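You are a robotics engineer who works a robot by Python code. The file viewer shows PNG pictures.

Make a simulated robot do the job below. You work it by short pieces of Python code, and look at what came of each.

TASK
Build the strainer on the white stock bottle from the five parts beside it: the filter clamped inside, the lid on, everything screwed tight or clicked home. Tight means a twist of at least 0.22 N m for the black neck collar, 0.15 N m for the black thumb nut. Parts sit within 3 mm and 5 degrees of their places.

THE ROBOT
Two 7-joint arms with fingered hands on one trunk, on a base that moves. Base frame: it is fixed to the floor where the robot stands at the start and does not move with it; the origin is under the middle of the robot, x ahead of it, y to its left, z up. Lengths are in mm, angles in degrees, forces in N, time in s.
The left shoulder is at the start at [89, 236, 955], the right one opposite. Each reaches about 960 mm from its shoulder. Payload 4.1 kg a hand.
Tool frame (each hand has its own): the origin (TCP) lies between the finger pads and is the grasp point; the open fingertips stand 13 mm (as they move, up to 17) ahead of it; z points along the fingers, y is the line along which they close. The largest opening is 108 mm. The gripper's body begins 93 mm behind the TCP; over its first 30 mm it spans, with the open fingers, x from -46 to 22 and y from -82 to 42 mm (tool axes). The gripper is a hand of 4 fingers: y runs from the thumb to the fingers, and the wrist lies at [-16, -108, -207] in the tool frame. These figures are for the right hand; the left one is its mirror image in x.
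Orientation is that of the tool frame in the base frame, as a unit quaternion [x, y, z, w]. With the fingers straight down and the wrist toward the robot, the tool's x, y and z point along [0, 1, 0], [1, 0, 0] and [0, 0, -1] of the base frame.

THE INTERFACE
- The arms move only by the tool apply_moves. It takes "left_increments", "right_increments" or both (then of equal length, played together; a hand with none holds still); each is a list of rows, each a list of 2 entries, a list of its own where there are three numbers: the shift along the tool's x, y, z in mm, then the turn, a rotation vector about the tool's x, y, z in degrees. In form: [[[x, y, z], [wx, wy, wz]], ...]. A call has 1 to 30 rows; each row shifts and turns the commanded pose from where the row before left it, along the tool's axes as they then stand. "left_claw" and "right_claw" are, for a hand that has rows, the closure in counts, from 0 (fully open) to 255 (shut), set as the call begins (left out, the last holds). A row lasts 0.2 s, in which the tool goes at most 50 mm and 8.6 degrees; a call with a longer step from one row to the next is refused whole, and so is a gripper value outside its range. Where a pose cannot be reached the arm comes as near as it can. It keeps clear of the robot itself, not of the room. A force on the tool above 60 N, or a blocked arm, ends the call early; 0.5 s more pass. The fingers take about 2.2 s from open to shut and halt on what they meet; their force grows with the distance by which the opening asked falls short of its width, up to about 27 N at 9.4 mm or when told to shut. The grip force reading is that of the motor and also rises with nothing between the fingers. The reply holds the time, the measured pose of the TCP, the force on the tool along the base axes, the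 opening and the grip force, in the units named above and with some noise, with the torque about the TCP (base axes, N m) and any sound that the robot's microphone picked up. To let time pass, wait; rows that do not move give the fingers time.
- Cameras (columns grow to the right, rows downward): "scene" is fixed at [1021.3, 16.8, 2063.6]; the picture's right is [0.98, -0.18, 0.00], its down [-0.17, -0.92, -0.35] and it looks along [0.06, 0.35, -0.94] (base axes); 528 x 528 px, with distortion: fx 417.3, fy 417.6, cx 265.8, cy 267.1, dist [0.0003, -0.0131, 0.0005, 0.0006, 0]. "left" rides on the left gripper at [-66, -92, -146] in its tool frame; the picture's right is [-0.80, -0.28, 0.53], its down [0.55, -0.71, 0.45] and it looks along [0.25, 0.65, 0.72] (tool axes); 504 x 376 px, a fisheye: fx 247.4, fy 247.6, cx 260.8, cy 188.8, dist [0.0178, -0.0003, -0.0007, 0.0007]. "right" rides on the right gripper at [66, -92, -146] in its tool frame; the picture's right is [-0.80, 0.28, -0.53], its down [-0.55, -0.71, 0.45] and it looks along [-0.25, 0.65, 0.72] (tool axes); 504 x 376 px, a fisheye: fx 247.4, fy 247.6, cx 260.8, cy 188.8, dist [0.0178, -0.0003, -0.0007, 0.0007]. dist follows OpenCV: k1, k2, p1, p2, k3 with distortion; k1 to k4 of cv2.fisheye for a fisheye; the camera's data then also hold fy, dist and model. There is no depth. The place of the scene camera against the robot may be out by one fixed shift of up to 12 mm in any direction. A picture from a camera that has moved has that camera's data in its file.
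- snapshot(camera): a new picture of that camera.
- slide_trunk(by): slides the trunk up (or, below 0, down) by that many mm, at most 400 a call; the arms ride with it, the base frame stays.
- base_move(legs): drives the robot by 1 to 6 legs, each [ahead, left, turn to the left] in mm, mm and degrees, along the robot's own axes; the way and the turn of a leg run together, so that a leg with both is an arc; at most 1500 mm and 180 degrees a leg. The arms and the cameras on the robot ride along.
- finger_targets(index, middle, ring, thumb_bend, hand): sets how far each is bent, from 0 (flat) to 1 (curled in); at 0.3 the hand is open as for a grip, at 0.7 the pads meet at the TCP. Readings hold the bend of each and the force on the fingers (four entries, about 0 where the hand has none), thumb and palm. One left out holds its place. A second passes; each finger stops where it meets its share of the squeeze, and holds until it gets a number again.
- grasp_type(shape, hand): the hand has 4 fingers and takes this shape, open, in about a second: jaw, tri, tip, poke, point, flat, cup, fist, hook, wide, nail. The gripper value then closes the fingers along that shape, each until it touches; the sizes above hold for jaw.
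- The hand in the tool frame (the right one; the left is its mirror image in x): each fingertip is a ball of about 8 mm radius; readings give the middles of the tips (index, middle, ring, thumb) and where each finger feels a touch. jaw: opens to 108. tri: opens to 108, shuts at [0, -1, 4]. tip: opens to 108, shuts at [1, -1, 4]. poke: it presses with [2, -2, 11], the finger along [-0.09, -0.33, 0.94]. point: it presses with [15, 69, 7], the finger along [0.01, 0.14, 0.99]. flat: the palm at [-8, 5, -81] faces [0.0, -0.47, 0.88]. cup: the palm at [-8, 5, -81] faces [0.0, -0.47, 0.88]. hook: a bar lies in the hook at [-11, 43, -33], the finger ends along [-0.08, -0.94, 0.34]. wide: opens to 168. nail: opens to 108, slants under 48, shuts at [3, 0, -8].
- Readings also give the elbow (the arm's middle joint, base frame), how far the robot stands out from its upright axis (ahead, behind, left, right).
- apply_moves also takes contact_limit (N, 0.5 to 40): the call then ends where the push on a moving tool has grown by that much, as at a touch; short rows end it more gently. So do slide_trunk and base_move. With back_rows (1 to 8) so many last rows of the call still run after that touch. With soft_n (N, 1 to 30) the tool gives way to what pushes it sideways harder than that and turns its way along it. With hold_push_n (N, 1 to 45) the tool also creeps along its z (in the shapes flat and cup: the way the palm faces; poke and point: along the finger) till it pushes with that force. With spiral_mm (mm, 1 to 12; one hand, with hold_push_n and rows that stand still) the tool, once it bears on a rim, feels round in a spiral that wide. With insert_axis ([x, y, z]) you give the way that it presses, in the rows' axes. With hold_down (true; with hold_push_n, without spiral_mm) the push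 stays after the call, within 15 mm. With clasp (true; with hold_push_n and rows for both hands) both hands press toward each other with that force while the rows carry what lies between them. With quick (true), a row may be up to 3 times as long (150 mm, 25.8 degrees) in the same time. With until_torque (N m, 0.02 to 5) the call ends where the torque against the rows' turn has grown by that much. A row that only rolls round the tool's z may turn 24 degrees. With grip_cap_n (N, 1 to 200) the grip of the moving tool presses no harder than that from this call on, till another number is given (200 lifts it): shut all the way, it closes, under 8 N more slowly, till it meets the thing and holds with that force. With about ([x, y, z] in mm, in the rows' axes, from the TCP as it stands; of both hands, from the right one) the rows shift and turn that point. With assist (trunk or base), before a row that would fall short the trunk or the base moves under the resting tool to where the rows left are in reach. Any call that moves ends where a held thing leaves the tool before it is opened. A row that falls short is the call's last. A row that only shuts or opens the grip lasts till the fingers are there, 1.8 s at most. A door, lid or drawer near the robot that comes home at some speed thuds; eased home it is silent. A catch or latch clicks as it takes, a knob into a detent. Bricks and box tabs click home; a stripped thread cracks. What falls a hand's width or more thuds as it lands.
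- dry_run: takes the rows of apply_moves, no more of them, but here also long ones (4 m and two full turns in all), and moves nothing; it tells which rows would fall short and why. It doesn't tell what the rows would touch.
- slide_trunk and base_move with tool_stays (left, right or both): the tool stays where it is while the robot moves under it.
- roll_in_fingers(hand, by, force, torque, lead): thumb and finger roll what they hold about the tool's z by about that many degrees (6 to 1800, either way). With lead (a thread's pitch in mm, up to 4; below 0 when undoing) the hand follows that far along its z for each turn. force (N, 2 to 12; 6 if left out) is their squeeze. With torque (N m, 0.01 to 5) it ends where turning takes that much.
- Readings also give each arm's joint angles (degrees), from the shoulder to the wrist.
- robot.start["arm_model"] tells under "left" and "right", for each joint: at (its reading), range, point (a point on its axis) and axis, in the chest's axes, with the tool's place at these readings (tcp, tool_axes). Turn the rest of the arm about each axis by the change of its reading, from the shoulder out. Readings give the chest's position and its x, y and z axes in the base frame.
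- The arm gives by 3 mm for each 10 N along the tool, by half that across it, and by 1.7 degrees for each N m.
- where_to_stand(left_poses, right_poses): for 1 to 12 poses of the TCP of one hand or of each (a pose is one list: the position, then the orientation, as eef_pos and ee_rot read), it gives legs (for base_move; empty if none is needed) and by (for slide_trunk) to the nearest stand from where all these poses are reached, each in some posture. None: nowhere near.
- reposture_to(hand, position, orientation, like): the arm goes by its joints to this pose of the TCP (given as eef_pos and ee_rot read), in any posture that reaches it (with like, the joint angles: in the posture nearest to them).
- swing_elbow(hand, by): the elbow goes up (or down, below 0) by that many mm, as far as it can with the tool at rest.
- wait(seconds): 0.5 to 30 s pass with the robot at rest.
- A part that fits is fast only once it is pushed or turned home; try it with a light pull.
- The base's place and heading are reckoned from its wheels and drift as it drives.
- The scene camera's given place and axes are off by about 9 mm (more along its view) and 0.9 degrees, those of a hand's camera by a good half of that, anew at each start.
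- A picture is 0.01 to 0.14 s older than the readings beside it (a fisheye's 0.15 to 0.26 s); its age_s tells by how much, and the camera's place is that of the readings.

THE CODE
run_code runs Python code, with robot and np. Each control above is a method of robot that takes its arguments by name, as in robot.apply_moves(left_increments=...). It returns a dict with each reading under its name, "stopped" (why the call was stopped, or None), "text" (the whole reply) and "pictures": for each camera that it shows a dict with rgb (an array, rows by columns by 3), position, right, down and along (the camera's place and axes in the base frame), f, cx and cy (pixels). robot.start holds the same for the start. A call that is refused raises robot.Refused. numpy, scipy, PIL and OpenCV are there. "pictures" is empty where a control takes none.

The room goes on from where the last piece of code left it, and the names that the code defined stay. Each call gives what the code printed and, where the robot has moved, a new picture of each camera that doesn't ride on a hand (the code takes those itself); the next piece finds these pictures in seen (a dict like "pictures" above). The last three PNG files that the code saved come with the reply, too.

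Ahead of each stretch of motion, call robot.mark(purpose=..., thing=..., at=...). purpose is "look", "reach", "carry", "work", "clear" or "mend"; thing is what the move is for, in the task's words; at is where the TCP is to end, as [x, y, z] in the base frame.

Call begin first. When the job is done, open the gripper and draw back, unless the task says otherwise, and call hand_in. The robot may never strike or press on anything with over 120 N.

Request:
begin()

```text
The code runs in /workdir/runs/start0.
t: 0.0
left_eef_pos: [551.5, 387.0, 1038.2]
left_ee_rot: [0.707, 0.708, -0.002, 0.0]
left_contact_force: [0.1, 0.5, 0.5]
left_ft_torque: [-0.02, -0.01, -0.03]
left_width: 107.8
left_finger_force: 0.0
left_shape: jaw
left_bend: [0.3, 0.3, 0.3, 0.3]
left_finger forces: [0.0, 0.0, 0.0, 0.0, 0.0, 0.0]
left_fingertips: [[-9.6, 61.4, 4.3], [9.9, 61.5, 3.7], [27.9, 62.4, 0.1], [7.2, -61.4, 1.9]]
left_joint angles: [62.3, 72.1, -5.3, 117.1, 81.0, -115.0, 46.8]
left_elbow: [303.2, 553.9, 973.0]
right_eef_pos: [588.8, -91.0, 1094.4]
right_ee_rot: [0.707, 0.707, -0.001, 0.0]
right_contact_force: [0.7, -0.5, -0.2]
right_ft_torque: [-0.02, -0.01, 0.0]
right_width: 107.8
right_finger_force: 0.0
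right_shape: jaw
right_bend: [0.3, 0.3, 0.3, 0.3]
right_finger forces: [0.0, 0.1, 0.0, 0.1, 0.0, 0.0]
right_fingertips: [[9.3, 60.9, 4.2], [-9.6, 62.1, 4.4], [-28.3, 62.9, 0.2], [-7.4, -60.9, 2.3]]
right_joint angles: [99.3, 47.5, -40.7, 108.7, 79.7, -115.4, 75.7]
right_elbow: [425.9, -375.4, 1093.9]
trunk travel left (down, up): [-450.0, 490.0]
robot x, y, heading: [-2.2, 2.5, -0.0]
stands out: [670.0, 289.0, 641.0, 451.0]
chest position: [4.1, 1.5, 943.8]
chest axes: [[1.0, 0.0, -0.004], [0.0, 1.0, -0.0011], [0.004, 0.0011, 1.0]]
at 0 s; pictures: scene
```

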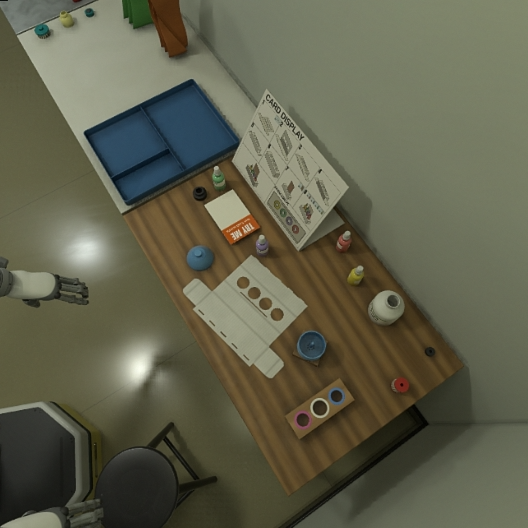

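```python
import numpy as np, cv2, json
from PIL import Image
print(robot.start.keys())
for k,v in robot.start.items():
    if k not in ('pictures','text'): print(k, v)
p=robot.start['pictures']['scene']
print({k:v for k,v in p.items() if k!='rgb'})
def save(rgb,name,scale=1,box=None):
    im=rgb
    if box is not None:
        x0,y0,x1,y1=box
        im=im[y0:y1,x0:x1]
    im=cv2.resize(im,None,fx=scale,fy=scale,interpolation=cv2.INTER_CUBIC)
    Image.fromarray(im).save(name)
save(p['rgb'],'scene_big.png',4,(170,160,480,500))
l=robot.snapshot(camera='left'); r=robot.snapshot(camera='right')
print(l.keys())
save(l['pictures']['left']['rgb'],'l.png',2)
save(r['pictures']['right']['rgb'],'r.png',2)
print([m for m in dir(robot) if not m.startswith('_')])
```

```text
dict_keys(['stopped', 'text', 't', 'left_eef_pos', 'left_ee_rot', 'left_contact_force', 'left_ft_torque', 'left_width', 'left_finger_force', 'left_shape', 'left_bend', 'left_finger forces', 'left_fingertips', 'left_joint angles', 'left_elbow', 'right_eef_pos', 'right_ee_rot', 'right_contact_force', 'right_ft_torque', 'right_width', 'right_finger_force', 'right_shape', 'right_bend', 'right_finger forces', 'right_fingertips', 'right_joint angles', 'right_elbow', 'trunk travel left (down, up)', 'robot x, y, heading', 'stands out', 'chest position', 'chest axes', 'pictures', 'arm_model'])
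stopped None
t 0.0
left_eef_pos [551.5, 387.0, 1038.2]
left_ee_rot [0.707, 0.708, -0.002, 0.0]
left_contact_force [0.1, 0.5, 0.5]
left_ft_torque [-0.02, -0.01, -0.03]
left_width 107.8
left_finger_force 0.0
left_shape jaw
left_bend [0.3, 0.3, 0.3, 0.3]
left_finger forces [0.0, 0.0, 0.0, 0.0, 0.0, 0.0]
left_fingertips [[-9.6, 61.4, 4.3], [9.9, 61.5, 3.7], [27.9, 62.4, 0.1], [7.2, -61.4, 1.9]]
left_joint angles [62.3, 72.1, -5.3, 117.1, 81.0, -115.0, 46.8]
left_elbow [303.2, 553.9, 973.0]
right_eef_pos [588.8, -91.0, 1094.4]
right_ee_rot [0.707, 0.707, -0.001, 0.0]
right_contact_force [0.7, -0.5, -0.2]
right_ft_torque [-0.02, -0.01, 0.0]
right_width 107.8
right_finger_force 0.0
right_shape jaw
right_bend [0.3, 0.3, 0.3, 0.3]
right_finger forces [0.0, 0.1, 0.0, 0.1, 0.0, 0.0]
right_fingertips [[9.3, 60.9, 4.2], [-9.6, 62.1, 4.4], [-28.3, 62.9, 0.2], [-7.4, -60.9, 2.3]]
right_joint angles [99.3, 47.5, -40.7, 108.7, 79.7, -115.4, 75.7]
right_elbow [425.9, -375.4, 1093.9]
trunk travel left (down, up) [-450.0, 490.0]
robot x, y, heading [-2.2, 2.5, -0.0]
stands out [670.0, 289.0, 641.0, 451.0]
chest position [4.1, 1.5, 943.8]
chest axes [[1.0, 0.0, -0.004], [0.0, 1.0, -0.0011], [0.004, 0.0011, 1.0]]
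arm_model {'left': {'at': [62.33, 72.08, -5.34, 117.15, 81.05, -115.02, 46.81], 'range': [[-66.0, 170.0], [-23.0, 147.0], [-147.0, 147.0], [2.0, 144.0], [-164.0, 164.0], [-115.0, 115.0], [-172.0, 172.0]], 'point': [[66.2, 164.6, 0.8], [85.4, 234.7, 12.0], [144.0, 333.6, 10.8], [297.1, 554.7, 33.1], [343.9, 504.6, 119.5], [434.7, 400.7, 308.2], [468.1, 400.7, 264.5]], 'axis': [[0.0012, -0.955, -0.2966], [0.461, -0.2627, 0.8477], [-0.5094, -0.8605, 0.0104], [0.6806, -0.4102, -0.6071], [-0.2362, 0.6615, -0.7118], [-0.5792, -0.684, -0.4435], [-0.6071, -0.0011, 0.7946]], 'slides': [False, False, False, False, False, False, False], 'tcp': [544.3, 384.7, 101.9], 'tool_axes': [[-0.0001, 1.0, 0.0013], [1.0, 0.0001, 0.0067], [0.0067, 0.0013, -1.0]]}, 'right': {'at': [99.26, 47.47, -40.73, 108.7, 79.7, -115.43, 75.71], 'range': [[-66.0, 170.0], [-23.0, 147.0], [-147.0, 147.0], [2.0, 144.0], [-164.0, 164.0], [-115.0, 115.0], [-172.0, 172.0]], 'point': [[66.2, -166.7, 0.4], [87.6, -232.9, 24.5], [185.4, -283.5, 57.2], [419.8, -377.3, 152.4], [438.5, -290.2, 217.4], [470.0, -110.0, 362.9], [503.4, -110.0, 319.2]], 'axis': [[-0.0012, -0.9557, 0.2944], [0.1647, -0.2906, -0.9426], [0.8512, -0.4409, 0.2847], [-0.4851, -0.454, 0.7474], [-0.0832, 0.8748, 0.4773], [0.7698, -0.2478, 0.5883], [0.6073, 0.0005, -0.7945]], 'slides': [False, False, False, False, False, False, False], 'tcp': [579.7, -93.6, 156.7], 'tool_axes': [[0.0006, 1.0, 0.001], [1.0, -0.0006, 0.0069], [0.0069, 0.001, -1.0]]}}
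{'position': array([1021.3,   16.8, 2063.6]), 'right': array([ 0.9834, -0.1814,  0.    ]), 'down': array([-0.1699, -0.9209, -0.3509]), 'along': array([ 0.0637,  0.3451, -0.9364]), 'f': 417.3, 'cx': 265.8, 'cy': 267.1, 'fy': 417.6, 'dist': array([ 0.0003, -0.0131,  0.0005,  0.0006,  0.    ]), 'model': 'radial', 'age_s': 0.113}
dict_keys(['stopped', 'text', 'taken', 'pictures'])
['Refused', 'start']
at 0 s; pictures: scene_big.png, l.png, r.png
```

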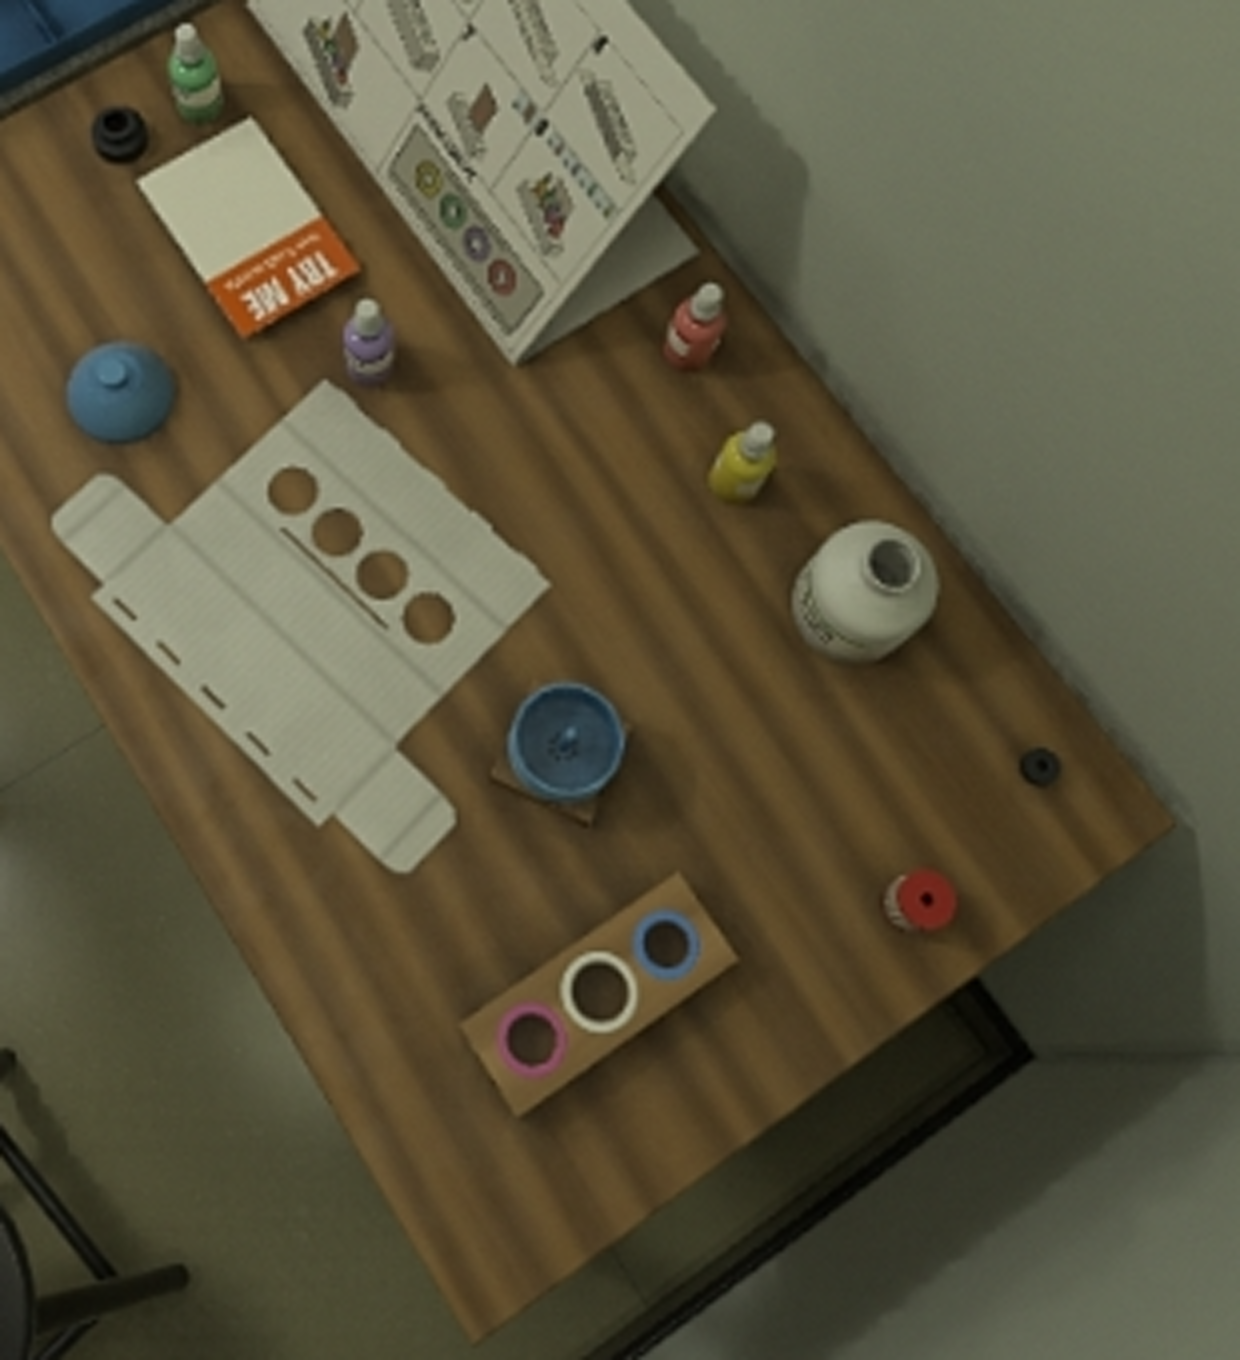

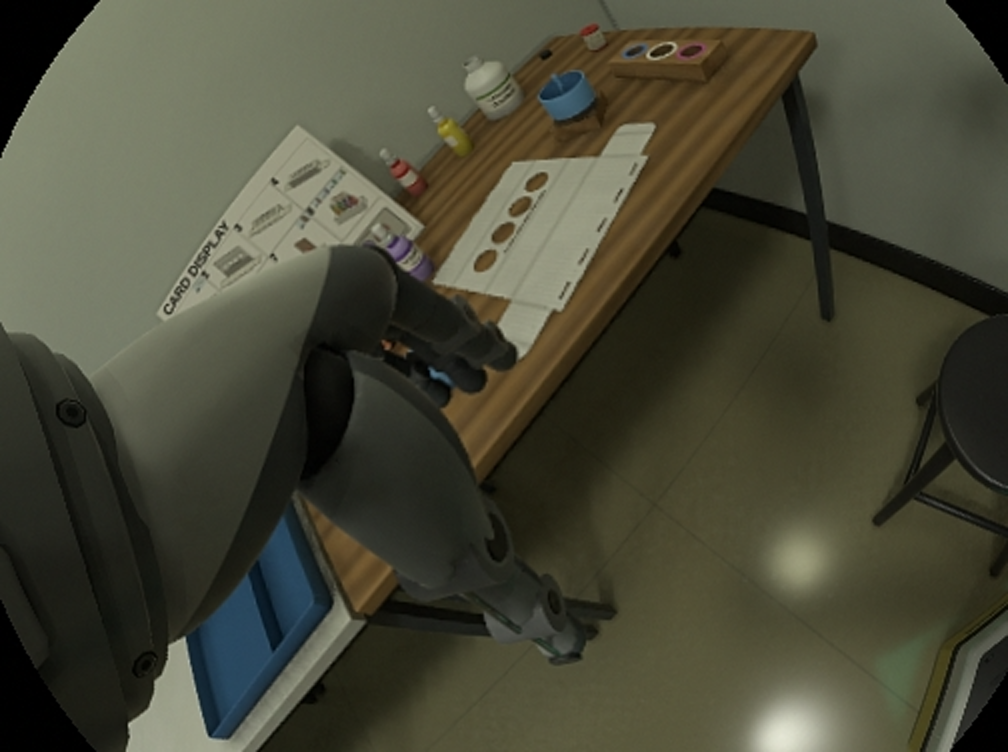

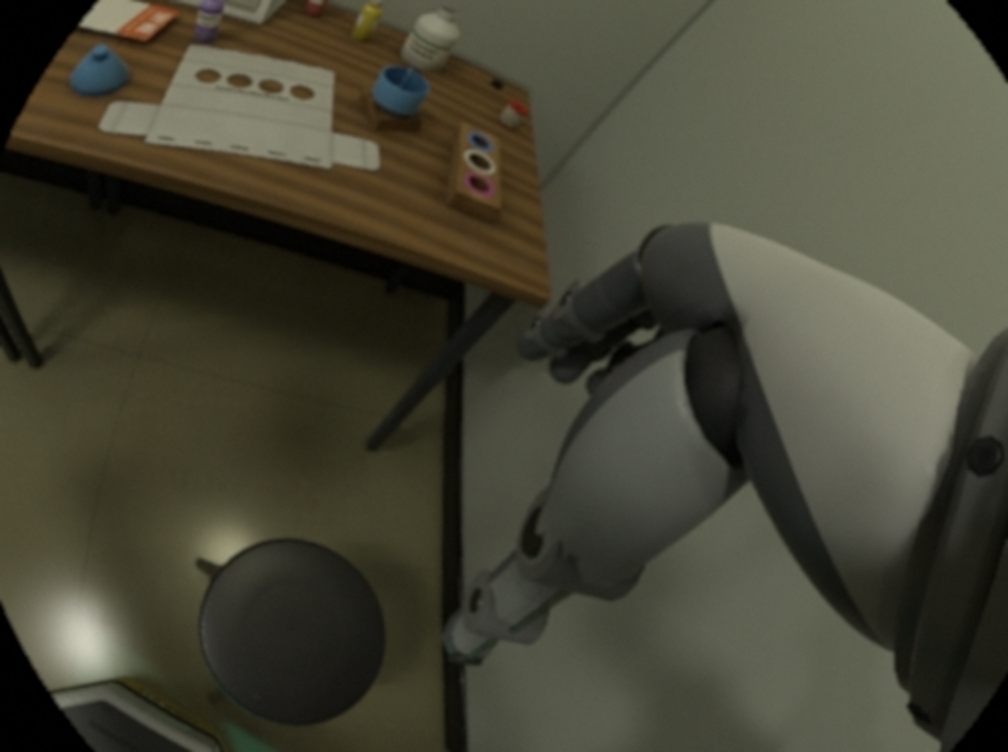

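```python
from scipy.spatial.transform import Rotation as Rot
from scipy.optimize import least_squares
def ray(p,u,v):
    K=np.array([[p['f'],0,p['cx']],[0,p['fy'],p['cy']],[0,0,1.]])
    pt=np.array([[[u,v]]],float)
    if p['model']=='radial':
        n=cv2.undistortPoints(pt,K,np.array(p['dist']))[0,0]
        d=np.array([n[0],n[1],1.])
    else:
        x=(u-p['cx'])/p['f']; y=(v-p['cy'])/p['fy']; rd=np.hypot(x,y); k=p['dist']; th=rd
        for _ in range(20):
            th-= (th*(1+k[0]*th**2+k[1]*th**4+k[2]*th**6+k[3]*th**8)-rd)/(1+3*k[0]*th**2+5*k[1]*th**4+7*k[2]*th**6+9*k[3]*th**8)
        s=np.sin(th)/max(rd,1e-9); d=np.array([x*s,y*s,np.cos(th)])
    d=d[0]*np.array(p['right'])+d[1]*np.array(p['down'])+d[2]*np.array(p['along'])
    return np.array(p['position'],float), d/np.linalg.norm(d)
def proj(p,X):
    X=np.atleast_2d(np.array(X,float))-np.array(p['position'])
    c=np.stack([X@np.array(p['right']),X@np.array(p['down']),X@np.array(p['along'])],1)
    k=p['dist']
    if p['model']=='radial':
        x=c[:,0]/c[:,2]; y=c[:,1]/c[:,2]; r2=x*x+y*y
        f=1+k[0]*r2+k[1]*r2**2+k[4]*r2**3
        xd=x*f+2*k[2]*x*y+k[3]*(r2+2*x*x); yd=y*f+k[2]*(r2+2*y*y)+2*k[3]*x*y
    else:
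        r=np.hypot(c[:,0],c[:,1]); th=np.arctan2(r,c[:,2])
        td=th*(1+k[0]*th**2+k[1]*th**4+k[2]*th**6+k[3]*th**8)
        xd=c[:,0]/np.maximum(r,1e-9)*td; yd=c[:,1]/np.maximum(r,1e-9)*td
    return np.stack([xd*p['f']+p['cx'],yd*p['fy']+p['cy']],1)
def onz(p,u,v,z):
    o,d=ray(p,u,v); return o+d*(z-o[2])/d[2]
def tri(obs):
    A=np.zeros((3,3)); b=np.zeros(3); rs=[]
    for p,u,v in obs:
        o,d=ray(p,u,v); M=np.eye(3)-np.outer(d,d); A+=M; b+=M@o; rs.append((o,M))
    X=np.linalg.solve(A,b)
    return X,[round(float(np.linalg.norm(M@(X-o))),1) for o,M in rs]
np.set_printoptions(precision=1,suppress=True)
S0=p; L0=l['pictures']['left']; R0=r['pictures']['right']
print({k:v for k,v in L0.items() if k!='rgb'})
def sb(x,y): return (170+(x+.5)/4-.5,160+(y+.5)/4-.5)
def h2(x,y): return ((x+.5)/2-.5,(y+.5)/2-.5)
pts={'corner front right':((476,1343),(815,33),(549,297)),
'corner back right':((1175,825),(556,37),(529,88)),
'hole1':((293,490),(485,261),(208,76)),
'hole4':((429,617),(536,182),(302,92)),
'pink':((532,1039),(693,51),(480,185)),
'white':((599,992),(662,50),(480,161)),
'blue':((666,944),(635,51),(480,141)),
'nut':((1040,766),(546,54),(497,83)),
'filter top':((927,899),(590,28),(518,107)),
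'bottle top':((893,564),(471,61),(447,11)),
'bowl top':((567,741),(563,85),(403,80)),
}
for k,(a,b,c) in pts.items():
    print(k,*tri([(S0,*sb(*a)),(L0,*h2(*b)),(R0,*h2(*c))]))
save(L0['rgb'],'l.png',7,(215,5,375,85))
save(R0['rgb'],'r.png',7,(160,0,285,115))
save(S0['rgb'],'s.png',8,(280,280,450,410))
```

```text
{'position': array([ 460.5,  321.5, 1186.4]), 'right': array([-0.3, -0.8, -0.5]), 'down': array([-0.7,  0.5, -0.4]), 'along': array([ 0.6,  0.2, -0.7]), 'f': 247.4, 'cx': 260.8, 'cy': 188.8, 'fy': 247.6, 'dist': array([ 0., -0., -0.,  0.]), 'model': 'fisheye', 'age_s': 0.245}
corner front right [1047.1 -171.2  803.9] [1.5, 5.6, 4.5]
corner back right [1620.7   70.2  812.8] [2.5, 11.1, 11.6]
hole1 [1024.4  443.2  807.3] [1.7, 4.7, 4.6]
hole4 [1111.   321.9  808.5] [1.4, 4.8, 4.4]
pink [1121.7    6.9  839.5] [2.7, 5.3, 3.4]
white [1174.2   30.3  842. ] [1.0, 4.6, 3.8]
blue [1227.7   53.2  841.3] [0.8, 4.9, 4.4]
nut [1535.5  127.7  815.9] [1.1, 6.3, 6.4]
filter top [1412.5   48.9  852.2] [1.3, 5.6, 4.7]
bottle top [1431.5  272.9  928.5] [2.1, 4.3, 5.2]
bowl top [1183.6  199.3  879.7] [2.6, 6.3, 6.3]
at 0 s; pictures: l.png, r.png, s.png
```

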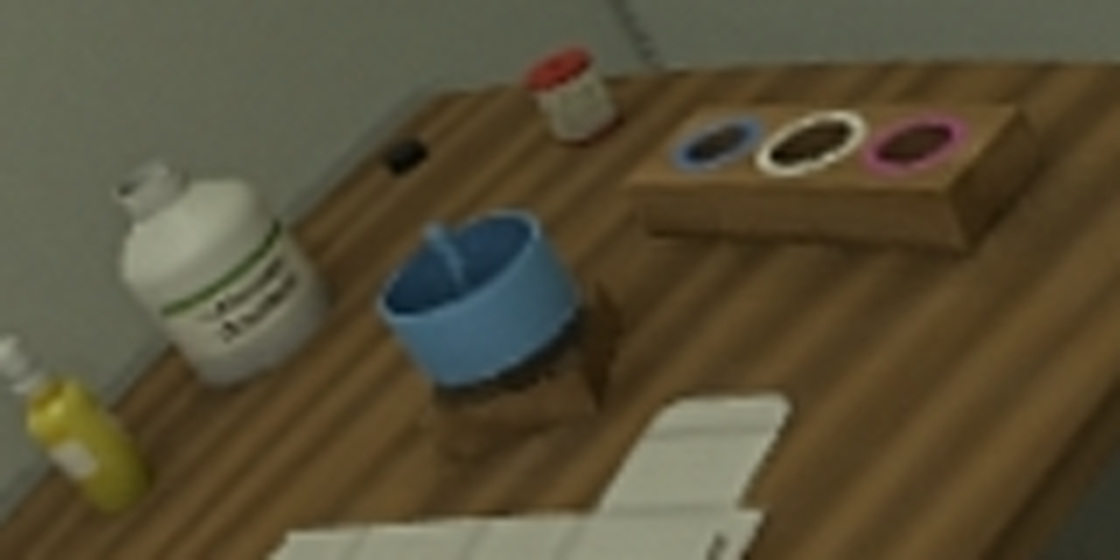

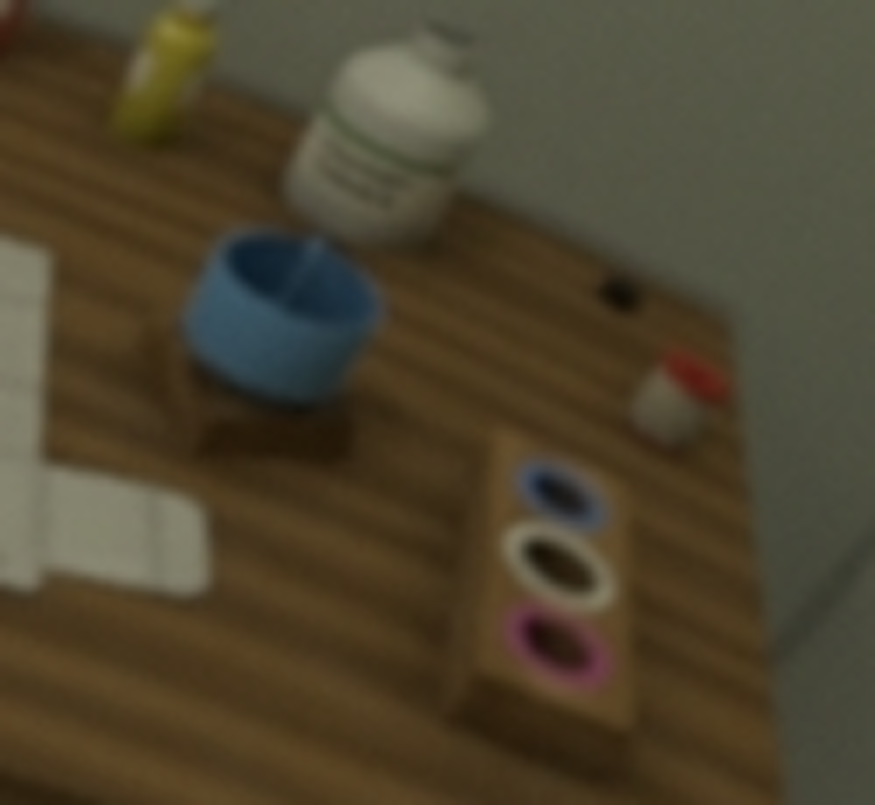

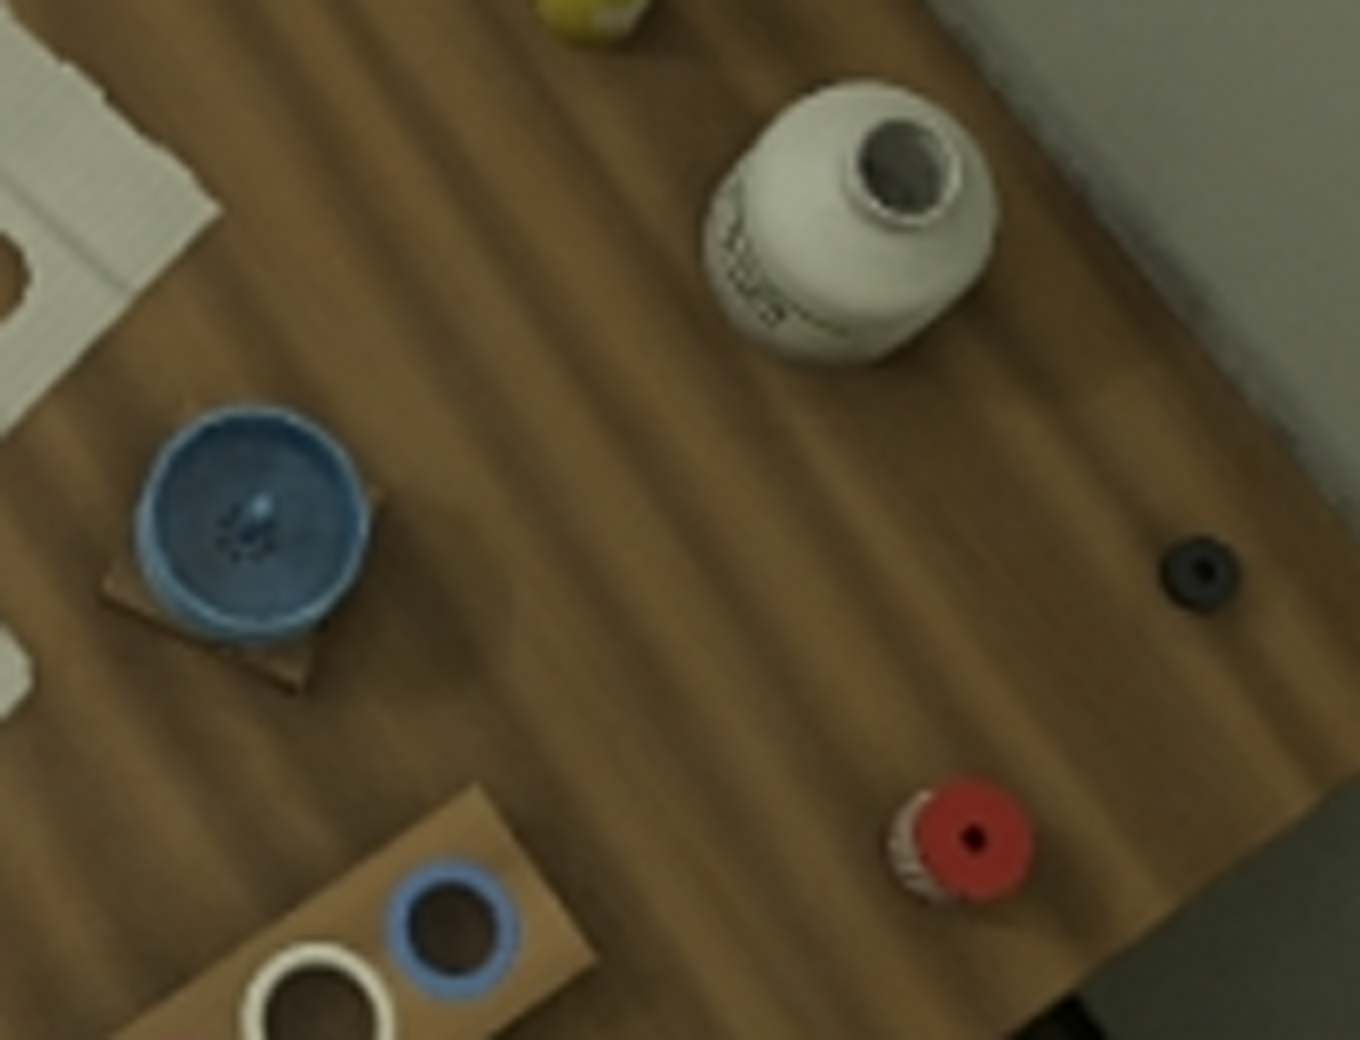

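```python
def snap(cam,n=8):
    ims=[];ps=[]
    for i in range(n):
        q=robot.snapshot(camera=cam)['pictures'][cam]; ims.append(q['rgb'].astype(float)); ps.append(q)
    q=dict(ps[-1]); q['f32']=np.mean(ims,0); q['rgb']=np.clip(q['f32']+.5,0,255).astype(np.uint8)
    for k in ('position','right','down','along'): q[k]=np.mean([np.array(a[k],float) for a in ps],0)
    return q
def gam(q,g=0.6):
    f=q['f32'] if 'f32' in q else q['rgb'].astype(float)
    return np.clip(255*(f/255)**g*1.1,0,255).astype(np.uint8)
S0=snap('scene',12); L0=snap('left',12); R0=snap('right',12)
save(gam(S0),'s.png',10,(175,160,280,280))
save(gam(S0),'s2.png',2)
save(gam(R0),'r.png',7,(0,0,140,90))
for k,(u,v,z) in {'collar':(199.5,193,825),'lid':(199.8,257.5,810),'knob':(197.7,253,850),'front left':(123,212,807),'front right':(288.5,495,807),'back right':(463.5,366,807),'stool':(137,485,450),'stool2':(137,485,600),'legA':(170,425,0),'legB':(216,479,0),
  'green':(219,184,807),'purple':(262,251,807),'red':(342,246,807),'yellow':(354,279,807),'signR':(299,250,807),'signL':(232,160,807), 'signback':(344,223,807)}.items():
    print(k,onz(S0,u,v,z))
print('stool',tri([(S0,137,485),(R0,*h2(293,630))]))
print('stool leg',tri([(S0,170,425),(L0,*h2(878,522)),(R0,*h2(197,563))]))
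print('lid knob',tri([(S0,197.7,253),(R0,*h2(102,50))]))
```

```text
collar [932.8 778.3 825. ]
lid [902.5 550.2 810. ]
knob [901.7 549.5 850. ]
front left [667.3 763.5 807. ]
front right [1048.4 -169.7  807. ]
back right [1624.4   67.6  807. ]
stool [546.8 -98.3 450. ]
stool2 [590.9 -87.6 600. ]
legA [584.1  91.2   0. ]
legB [ 761.9 -169.5    0. ]
green [1002.7  812.6  807. ]
purple [1104.8  537.3  807. ]
red [1365.7  507.2  807. ]
yellow [1375.3  389.3  807. ]
signR [1224.2  518.9  807. ]
signL [1062.2  901.9  807. ]
signback [1392.8  587.4  807. ]
stool (array([ 541. , -107.2,  434.3]), [7.9, 7.9])
stool leg (array([583.6,  95.4,  19.3]), [6.6, 5.4, 8.3])
lid knob (array([900.8, 548.3, 857.5]), [2.5, 2.5])
at 0 s; pictures: s.png, s2.png, r.png
```

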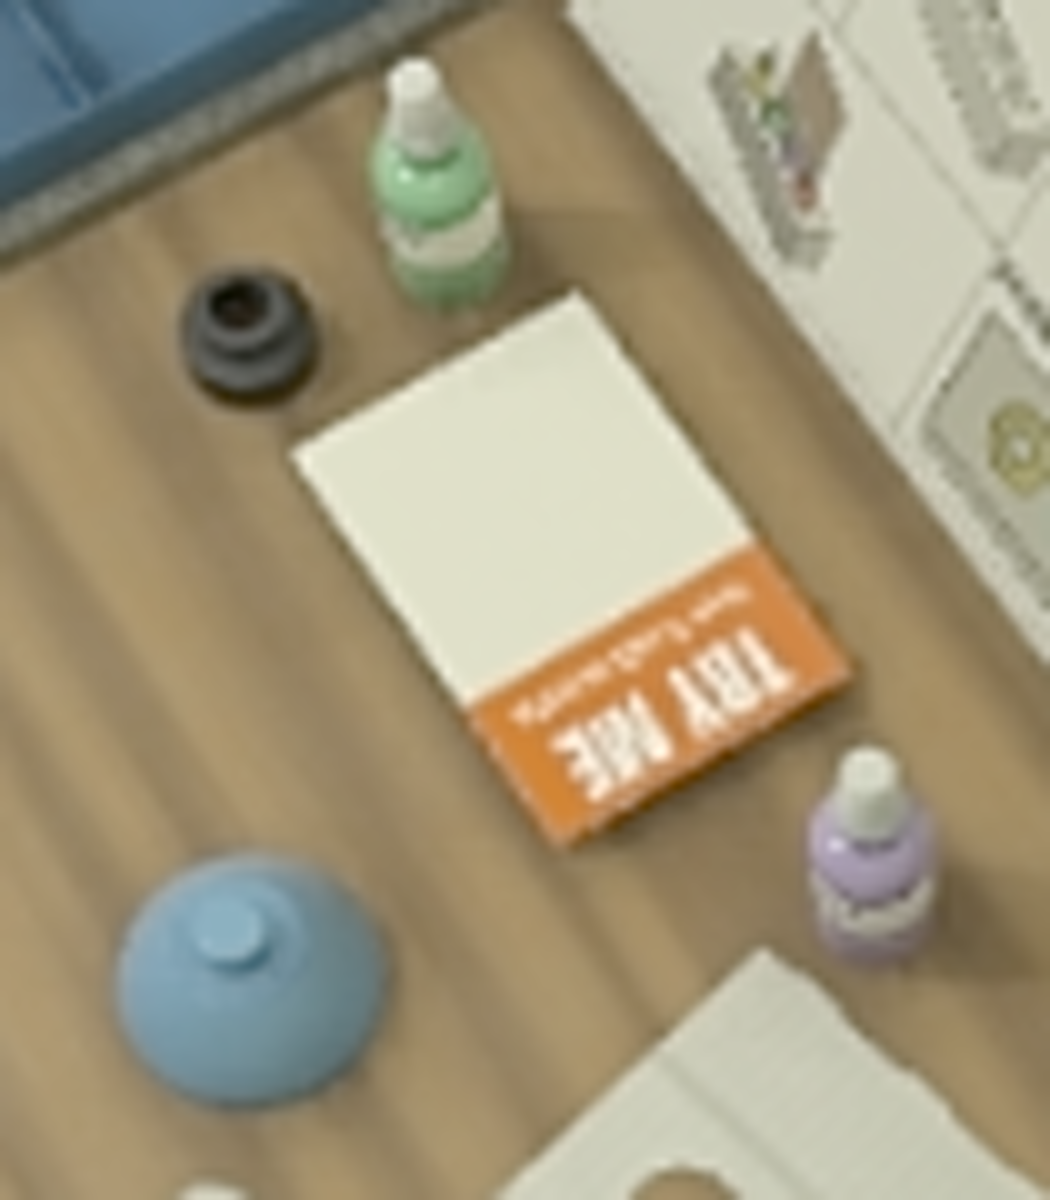

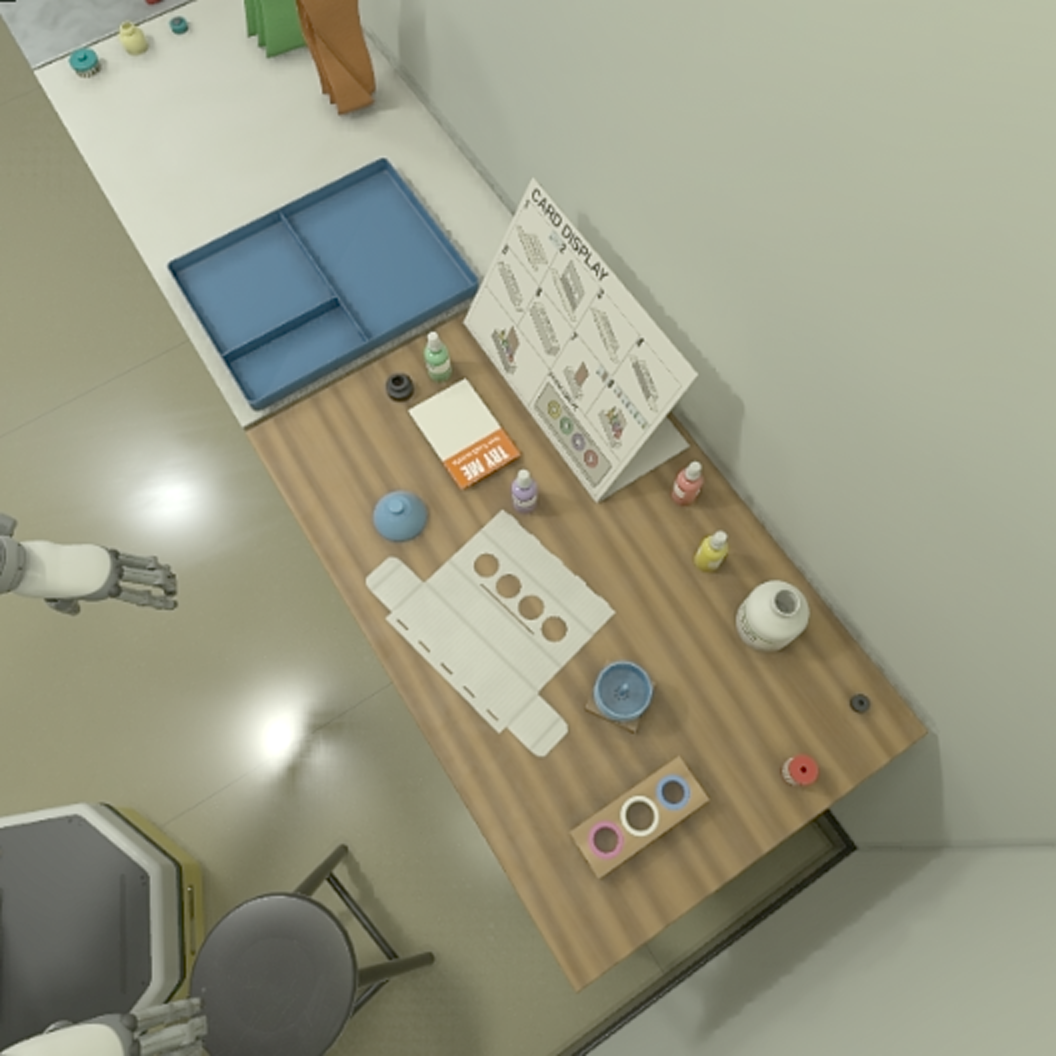

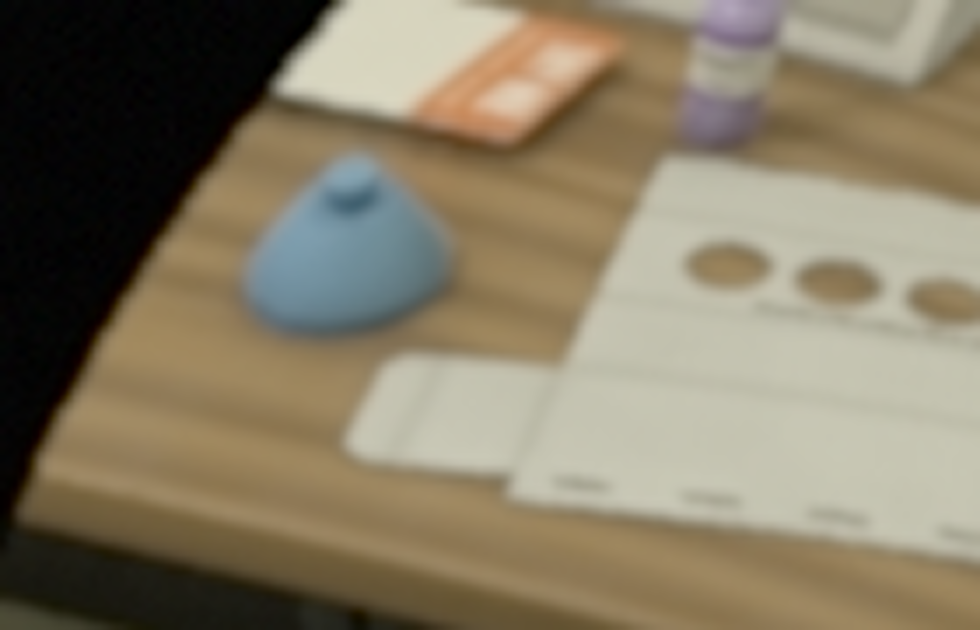

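```python
save(gam(S0),'s.png',6,(0,380,230,528))
save(gam(L0,0.5),'l.png',3,(130,60,504,376))
save(gam(R0,0.5),'r.png',3,(0,60,300,376))
```

```text
at 0 s; pictures: s.png, l.png, r.png
```

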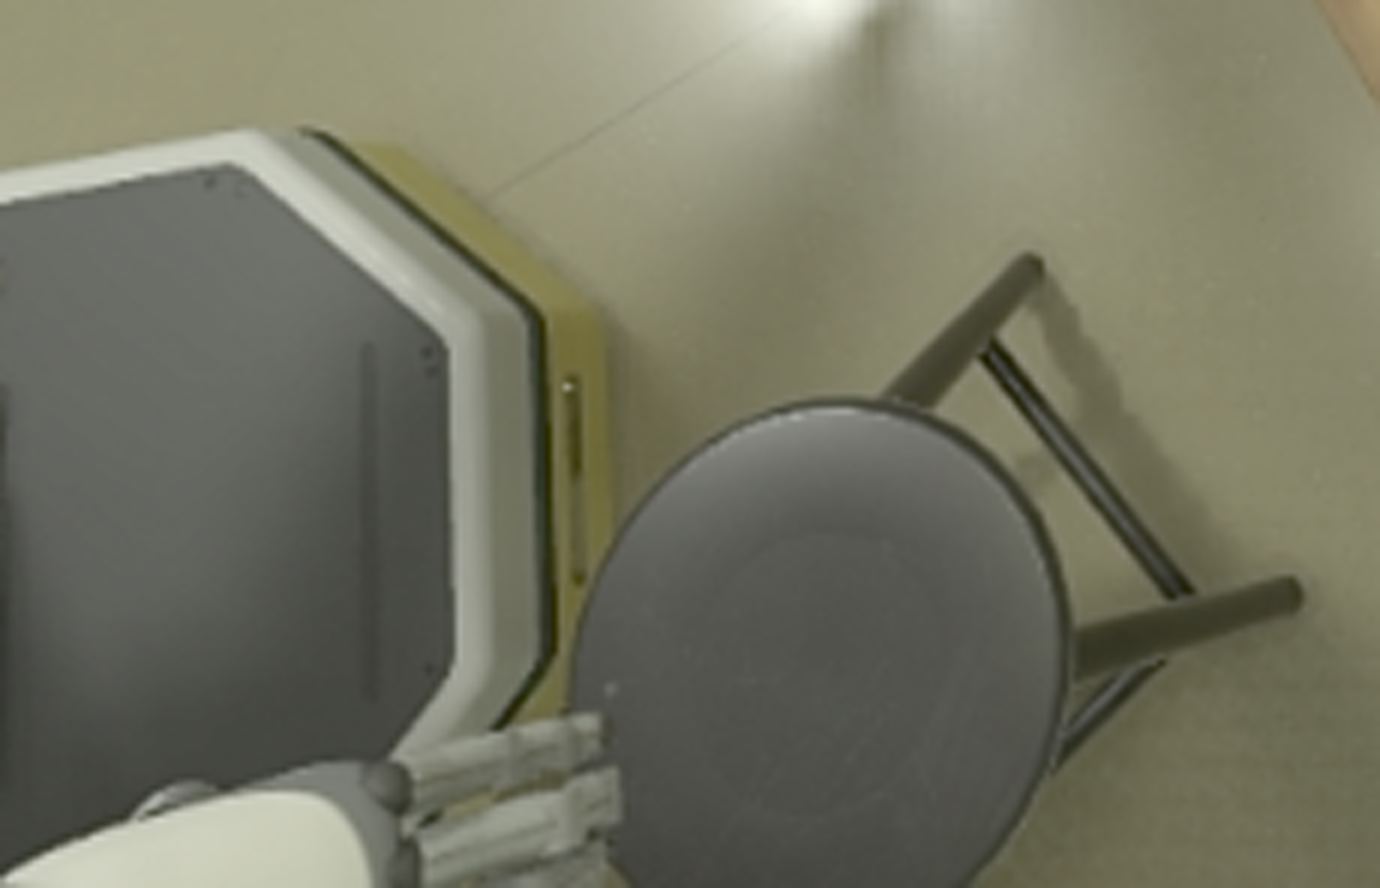

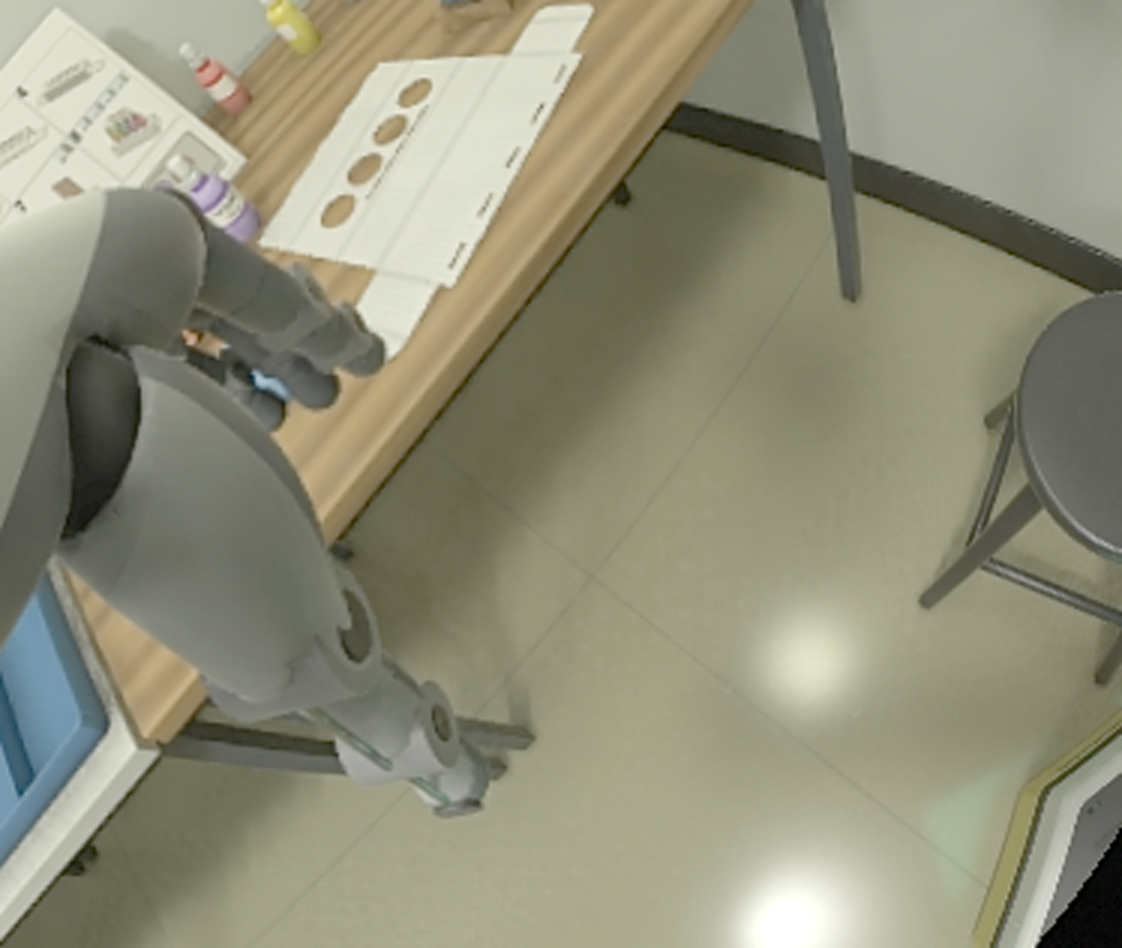

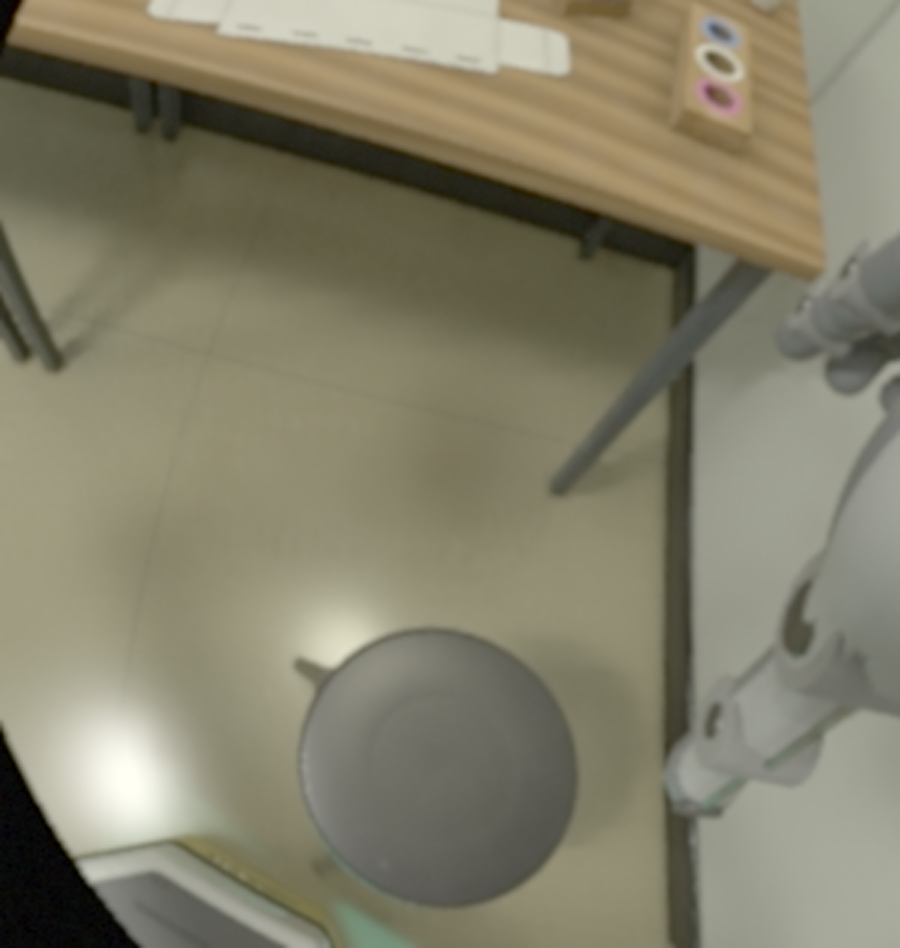

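```python
TH=np.radians(22.3); O=np.array([1048.,-170.]); EA=np.array([np.cos(TH),np.sin(TH)]); EB=np.array([-np.sin(TH),np.cos(TH)])
def ab(X): d=np.array(X[:2])-O; return np.array([d@EA,d@EB])
def xy(a,b): return O+a*EA+b*EB
def cr(x,y,s,x0,y0): return (x0+(x+.5)/s-.5,y0+(y+.5)/s-.5)
cs=lambda x,y:cr(x,y,6,0,380); cl=lambda x,y:cr(x,y,3,130,60); crr=lambda x,y:cr(x,y,3,0,60)
print('base top corner',tri([(S0,*cs(448,345)),(L0,*cl(1087,800)),(R0,*crr(148,873))]))
for z in (30,60,100):
    print(z,[onz(S0,*cs(*q),z) for q in [(392,145),(600,315),(612,530)]], onz(L0,*cl(1022,790),z))
for z in (250,300):
    print(z,[onz(S0,*cs(*q),z) for q in [(0,170),(250,128),(485,325),(490,670)]])
for n,q in {'tl FR':(850,297),'tl FL':(530,738),'white leg':(503,768),'stoolA':(925,603),'stoolB':(990,422),'stoolD':(1102,682)}.items():
    X=onz(L0,*cl(*q),0); print(n,X,ab(X))
for n,q in {'tl FR':(557,490),'tl FL':(55,366),'white leg':(24,357),'stoolA':(298,663),'stoolD':(318,868),'wall':(668,600),'corner':(675,268)}.items():
    X=onz(R0,*crr(*q),0); print(n,X,ab(X))
for n,q in {'stoolA':(1033,262),'stoolB':(1295,592)}.items():
    X=onz(S0,*cs(*q),0); print(n,X,ab(X))
print([ab(onz(S0,*cs(*q),434)) for q in [(572,690),(840,398),(1072,640),(700,465)]])
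print('robot',ab([0,0]))
```

```text
base top corner (array([260. , 106.1, 298.8]), [11.6, 4.5, 11.3])
30 [array([119.3, 270. ,  30. ]), array([272.5, 117.7,  30. ]), array([274.3, -32.6,  30. ])] [268. 110.  30.]
60 [array([132.6, 266.3,  60. ]), array([283.6, 116.2,  60. ]), array([285.3, -31.8,  60. ])] [273.  115.5  60. ]
100 [array([150.3, 261.3, 100. ]), array([298.3, 114.2, 100. ]), array([300. , -30.9, 100. ])] [279.7 122.8 100. ]
250 [array([-51.1, 274.3, 250. ]), array([119.8, 271.6, 250. ]), array([276.7, 114.3, 250. ]), array([273.1, -95.9, 250. ])]
300 [array([-21.5, 267.2, 300. ]), array([144.7, 264.6, 300. ]), array([297.2, 111.6, 300. ]), array([293.7, -92.8, 300. ])]
tl FR [1088.8 -126.8    0. ] [54.2 24.5]
tl FL [716.3 738.4   0. ] [ 37.8 966.4]
white leg [688.6 802.2   0. ] [  36.4 1035.9]
stoolA [583.8  90.7   0. ] [-330.6  417.4]
stoolB [ 752.  -169.3    0. ] [-273.6  113. ]
stoolD [320.1 -76.6   0. ] [-638.   362.6]
tl FR [1094.6 -124.9    0. ] [60.2 24.1]
tl FL [724.7 758.3   0. ] [ 53.1 981.5]
white leg [697.5 821.3   0. ] [  51.9 1050.2]
stoolA [589.  104.1   0. ] [-320.6  427.7]
stoolD [323.3 -65.4   0. ] [-630.8  371.7]
wall [1018.6 -402.2    0. ] [-115.3 -203.7]
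corner [1734.2  -98.1    0. ] [ 662.1 -193.8]
stoolA [592.9  97.3   0. ] [-319.7  420. ]
stoolB [ 759.7 -166.1    0. ] [-265.2  113. ]
[array([-578.3,  309.3]), array([-376.5,  365.3]), array([-321.6,  176.1]), array([-463.4,  377.3])]
robot [-905.1  555. ]
at 0 s; pictures: none, as the robot has not moved
```

```python
print('sign top',tri([(S0,348.5,187),(L0,*h2(297,125))]), 'yellow top',tri([(S0,*sb(762,432)),(L0,*h2(432,109))]),'stud top',tri([(S0,*cr(262,505,8,280,280)),(L0,*cr(434,230,7,215,5)),(R0,*cr(315,245,7,160,0))]))
ST=dict(robot.start)
def upd(o,show=True):
    global ST
    ST.update({k:v for k,v in o.items() if k!='pictures'})
    if show: print(o['text'])
    return o
robot.mark(purpose='reach',thing='black neck collar',at=[995,820,1188])
o=upd(robot.slide_trunk(by=150),False); print(o['stopped'])
o=upd(robot.base_move(legs=[[10,255,0],[435,183,0]]))
```

```text
sign top (array([1355.6,  574.5, 1065.6]), [0.2, 0.2]) yellow top (array([1371.6,  386.2,  914.1]), [2.3, 2.3]) stud top (array([1185.8,  200.9,  900. ]), [1.3, 4.4, 4.0])
None
t: 7.4
left_eef_pos: [983.5, 813.0, 1188.9]
left_ee_rot: [0.707, 0.707, -0.002, -0.001]
left_contact_force: [-0.6, 0.2, 0.7]
left_ft_torque: [-0.02, 0.01, 0.02]
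left_width: 107.8
left_finger_force: 0.0
left_shape: jaw
left_bend: [0.3, 0.3, 0.3, 0.3]
left_finger forces: [0.0, 0.1, 0.1, 0.1, 0.0, 0.0]
left_fingertips: [[-9.6, 61.4, 4.3], [9.9, 61.5, 3.7], [27.9, 62.4, 0.1], [7.2, -61.4, 1.9]]
left_joint angles: [62.2, 72.0, -5.2, 117.2, 81.1, -115.1, 46.9]
left_elbow: [729.9, 984.4, 1122.9]
right_eef_pos: [1018.7, 333.9, 1245.5]
right_ee_rot: [0.707, 0.707, -0.002, -0.001]
right_contact_force: [-1.0, 0.1, -0.4]
right_ft_torque: [0.01, 0.02, 0.01]
right_width: 107.8
right_finger_force: 0.0
right_shape: jaw
right_bend: [0.3, 0.3, 0.3, 0.3]
right_finger forces: [0.1, 0.0, 0.0, 0.1, 0.0, 0.0]
right_fingertips: [[9.3, 60.9, 4.2], [-9.6, 62.1, 4.4], [-28.3, 62.9, 0.2], [-7.4, -60.9, 2.3]]
right_joint angles: [99.2, 47.4, -40.6, 108.7, 79.7, -115.6, 75.7]
right_elbow: [851.9, 50.9, 1243.1]
trunk travel left (down, up): [-601.0, 339.0]
robot x, y, heading: [434.1, 424.8, -0.3]
stands out: [671.0, 289.0, 642.0, 451.0]
chest position: [433.7, 426.4, 1093.2]
chest axes: [[1.0, -0.0009, -0.0044], [0.0009, 1.0, -0.0012], [0.0044, 0.0012, 1.0]]
at 7 s; pictures: scene
```

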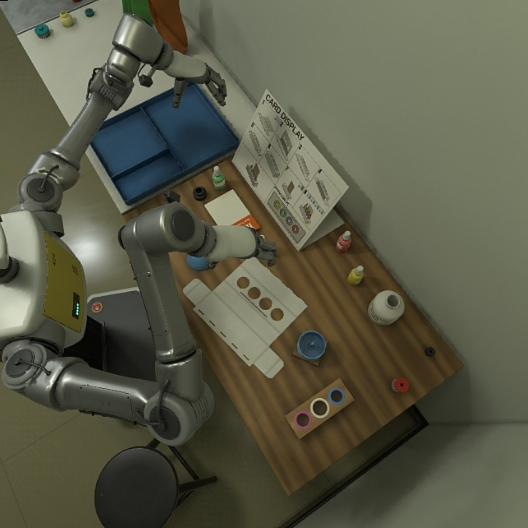

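```python
S1=snap('scene',8); L1=snap('left',8); R1=snap('right',8)
save(gam(S1),'s.png',4,(0,150,260,528))
save(gam(L1),'l.png',2.5)
save(gam(R1),'r.png',2.5)
```

```text
at 7 s; pictures: s.png, l.png, r.png
```

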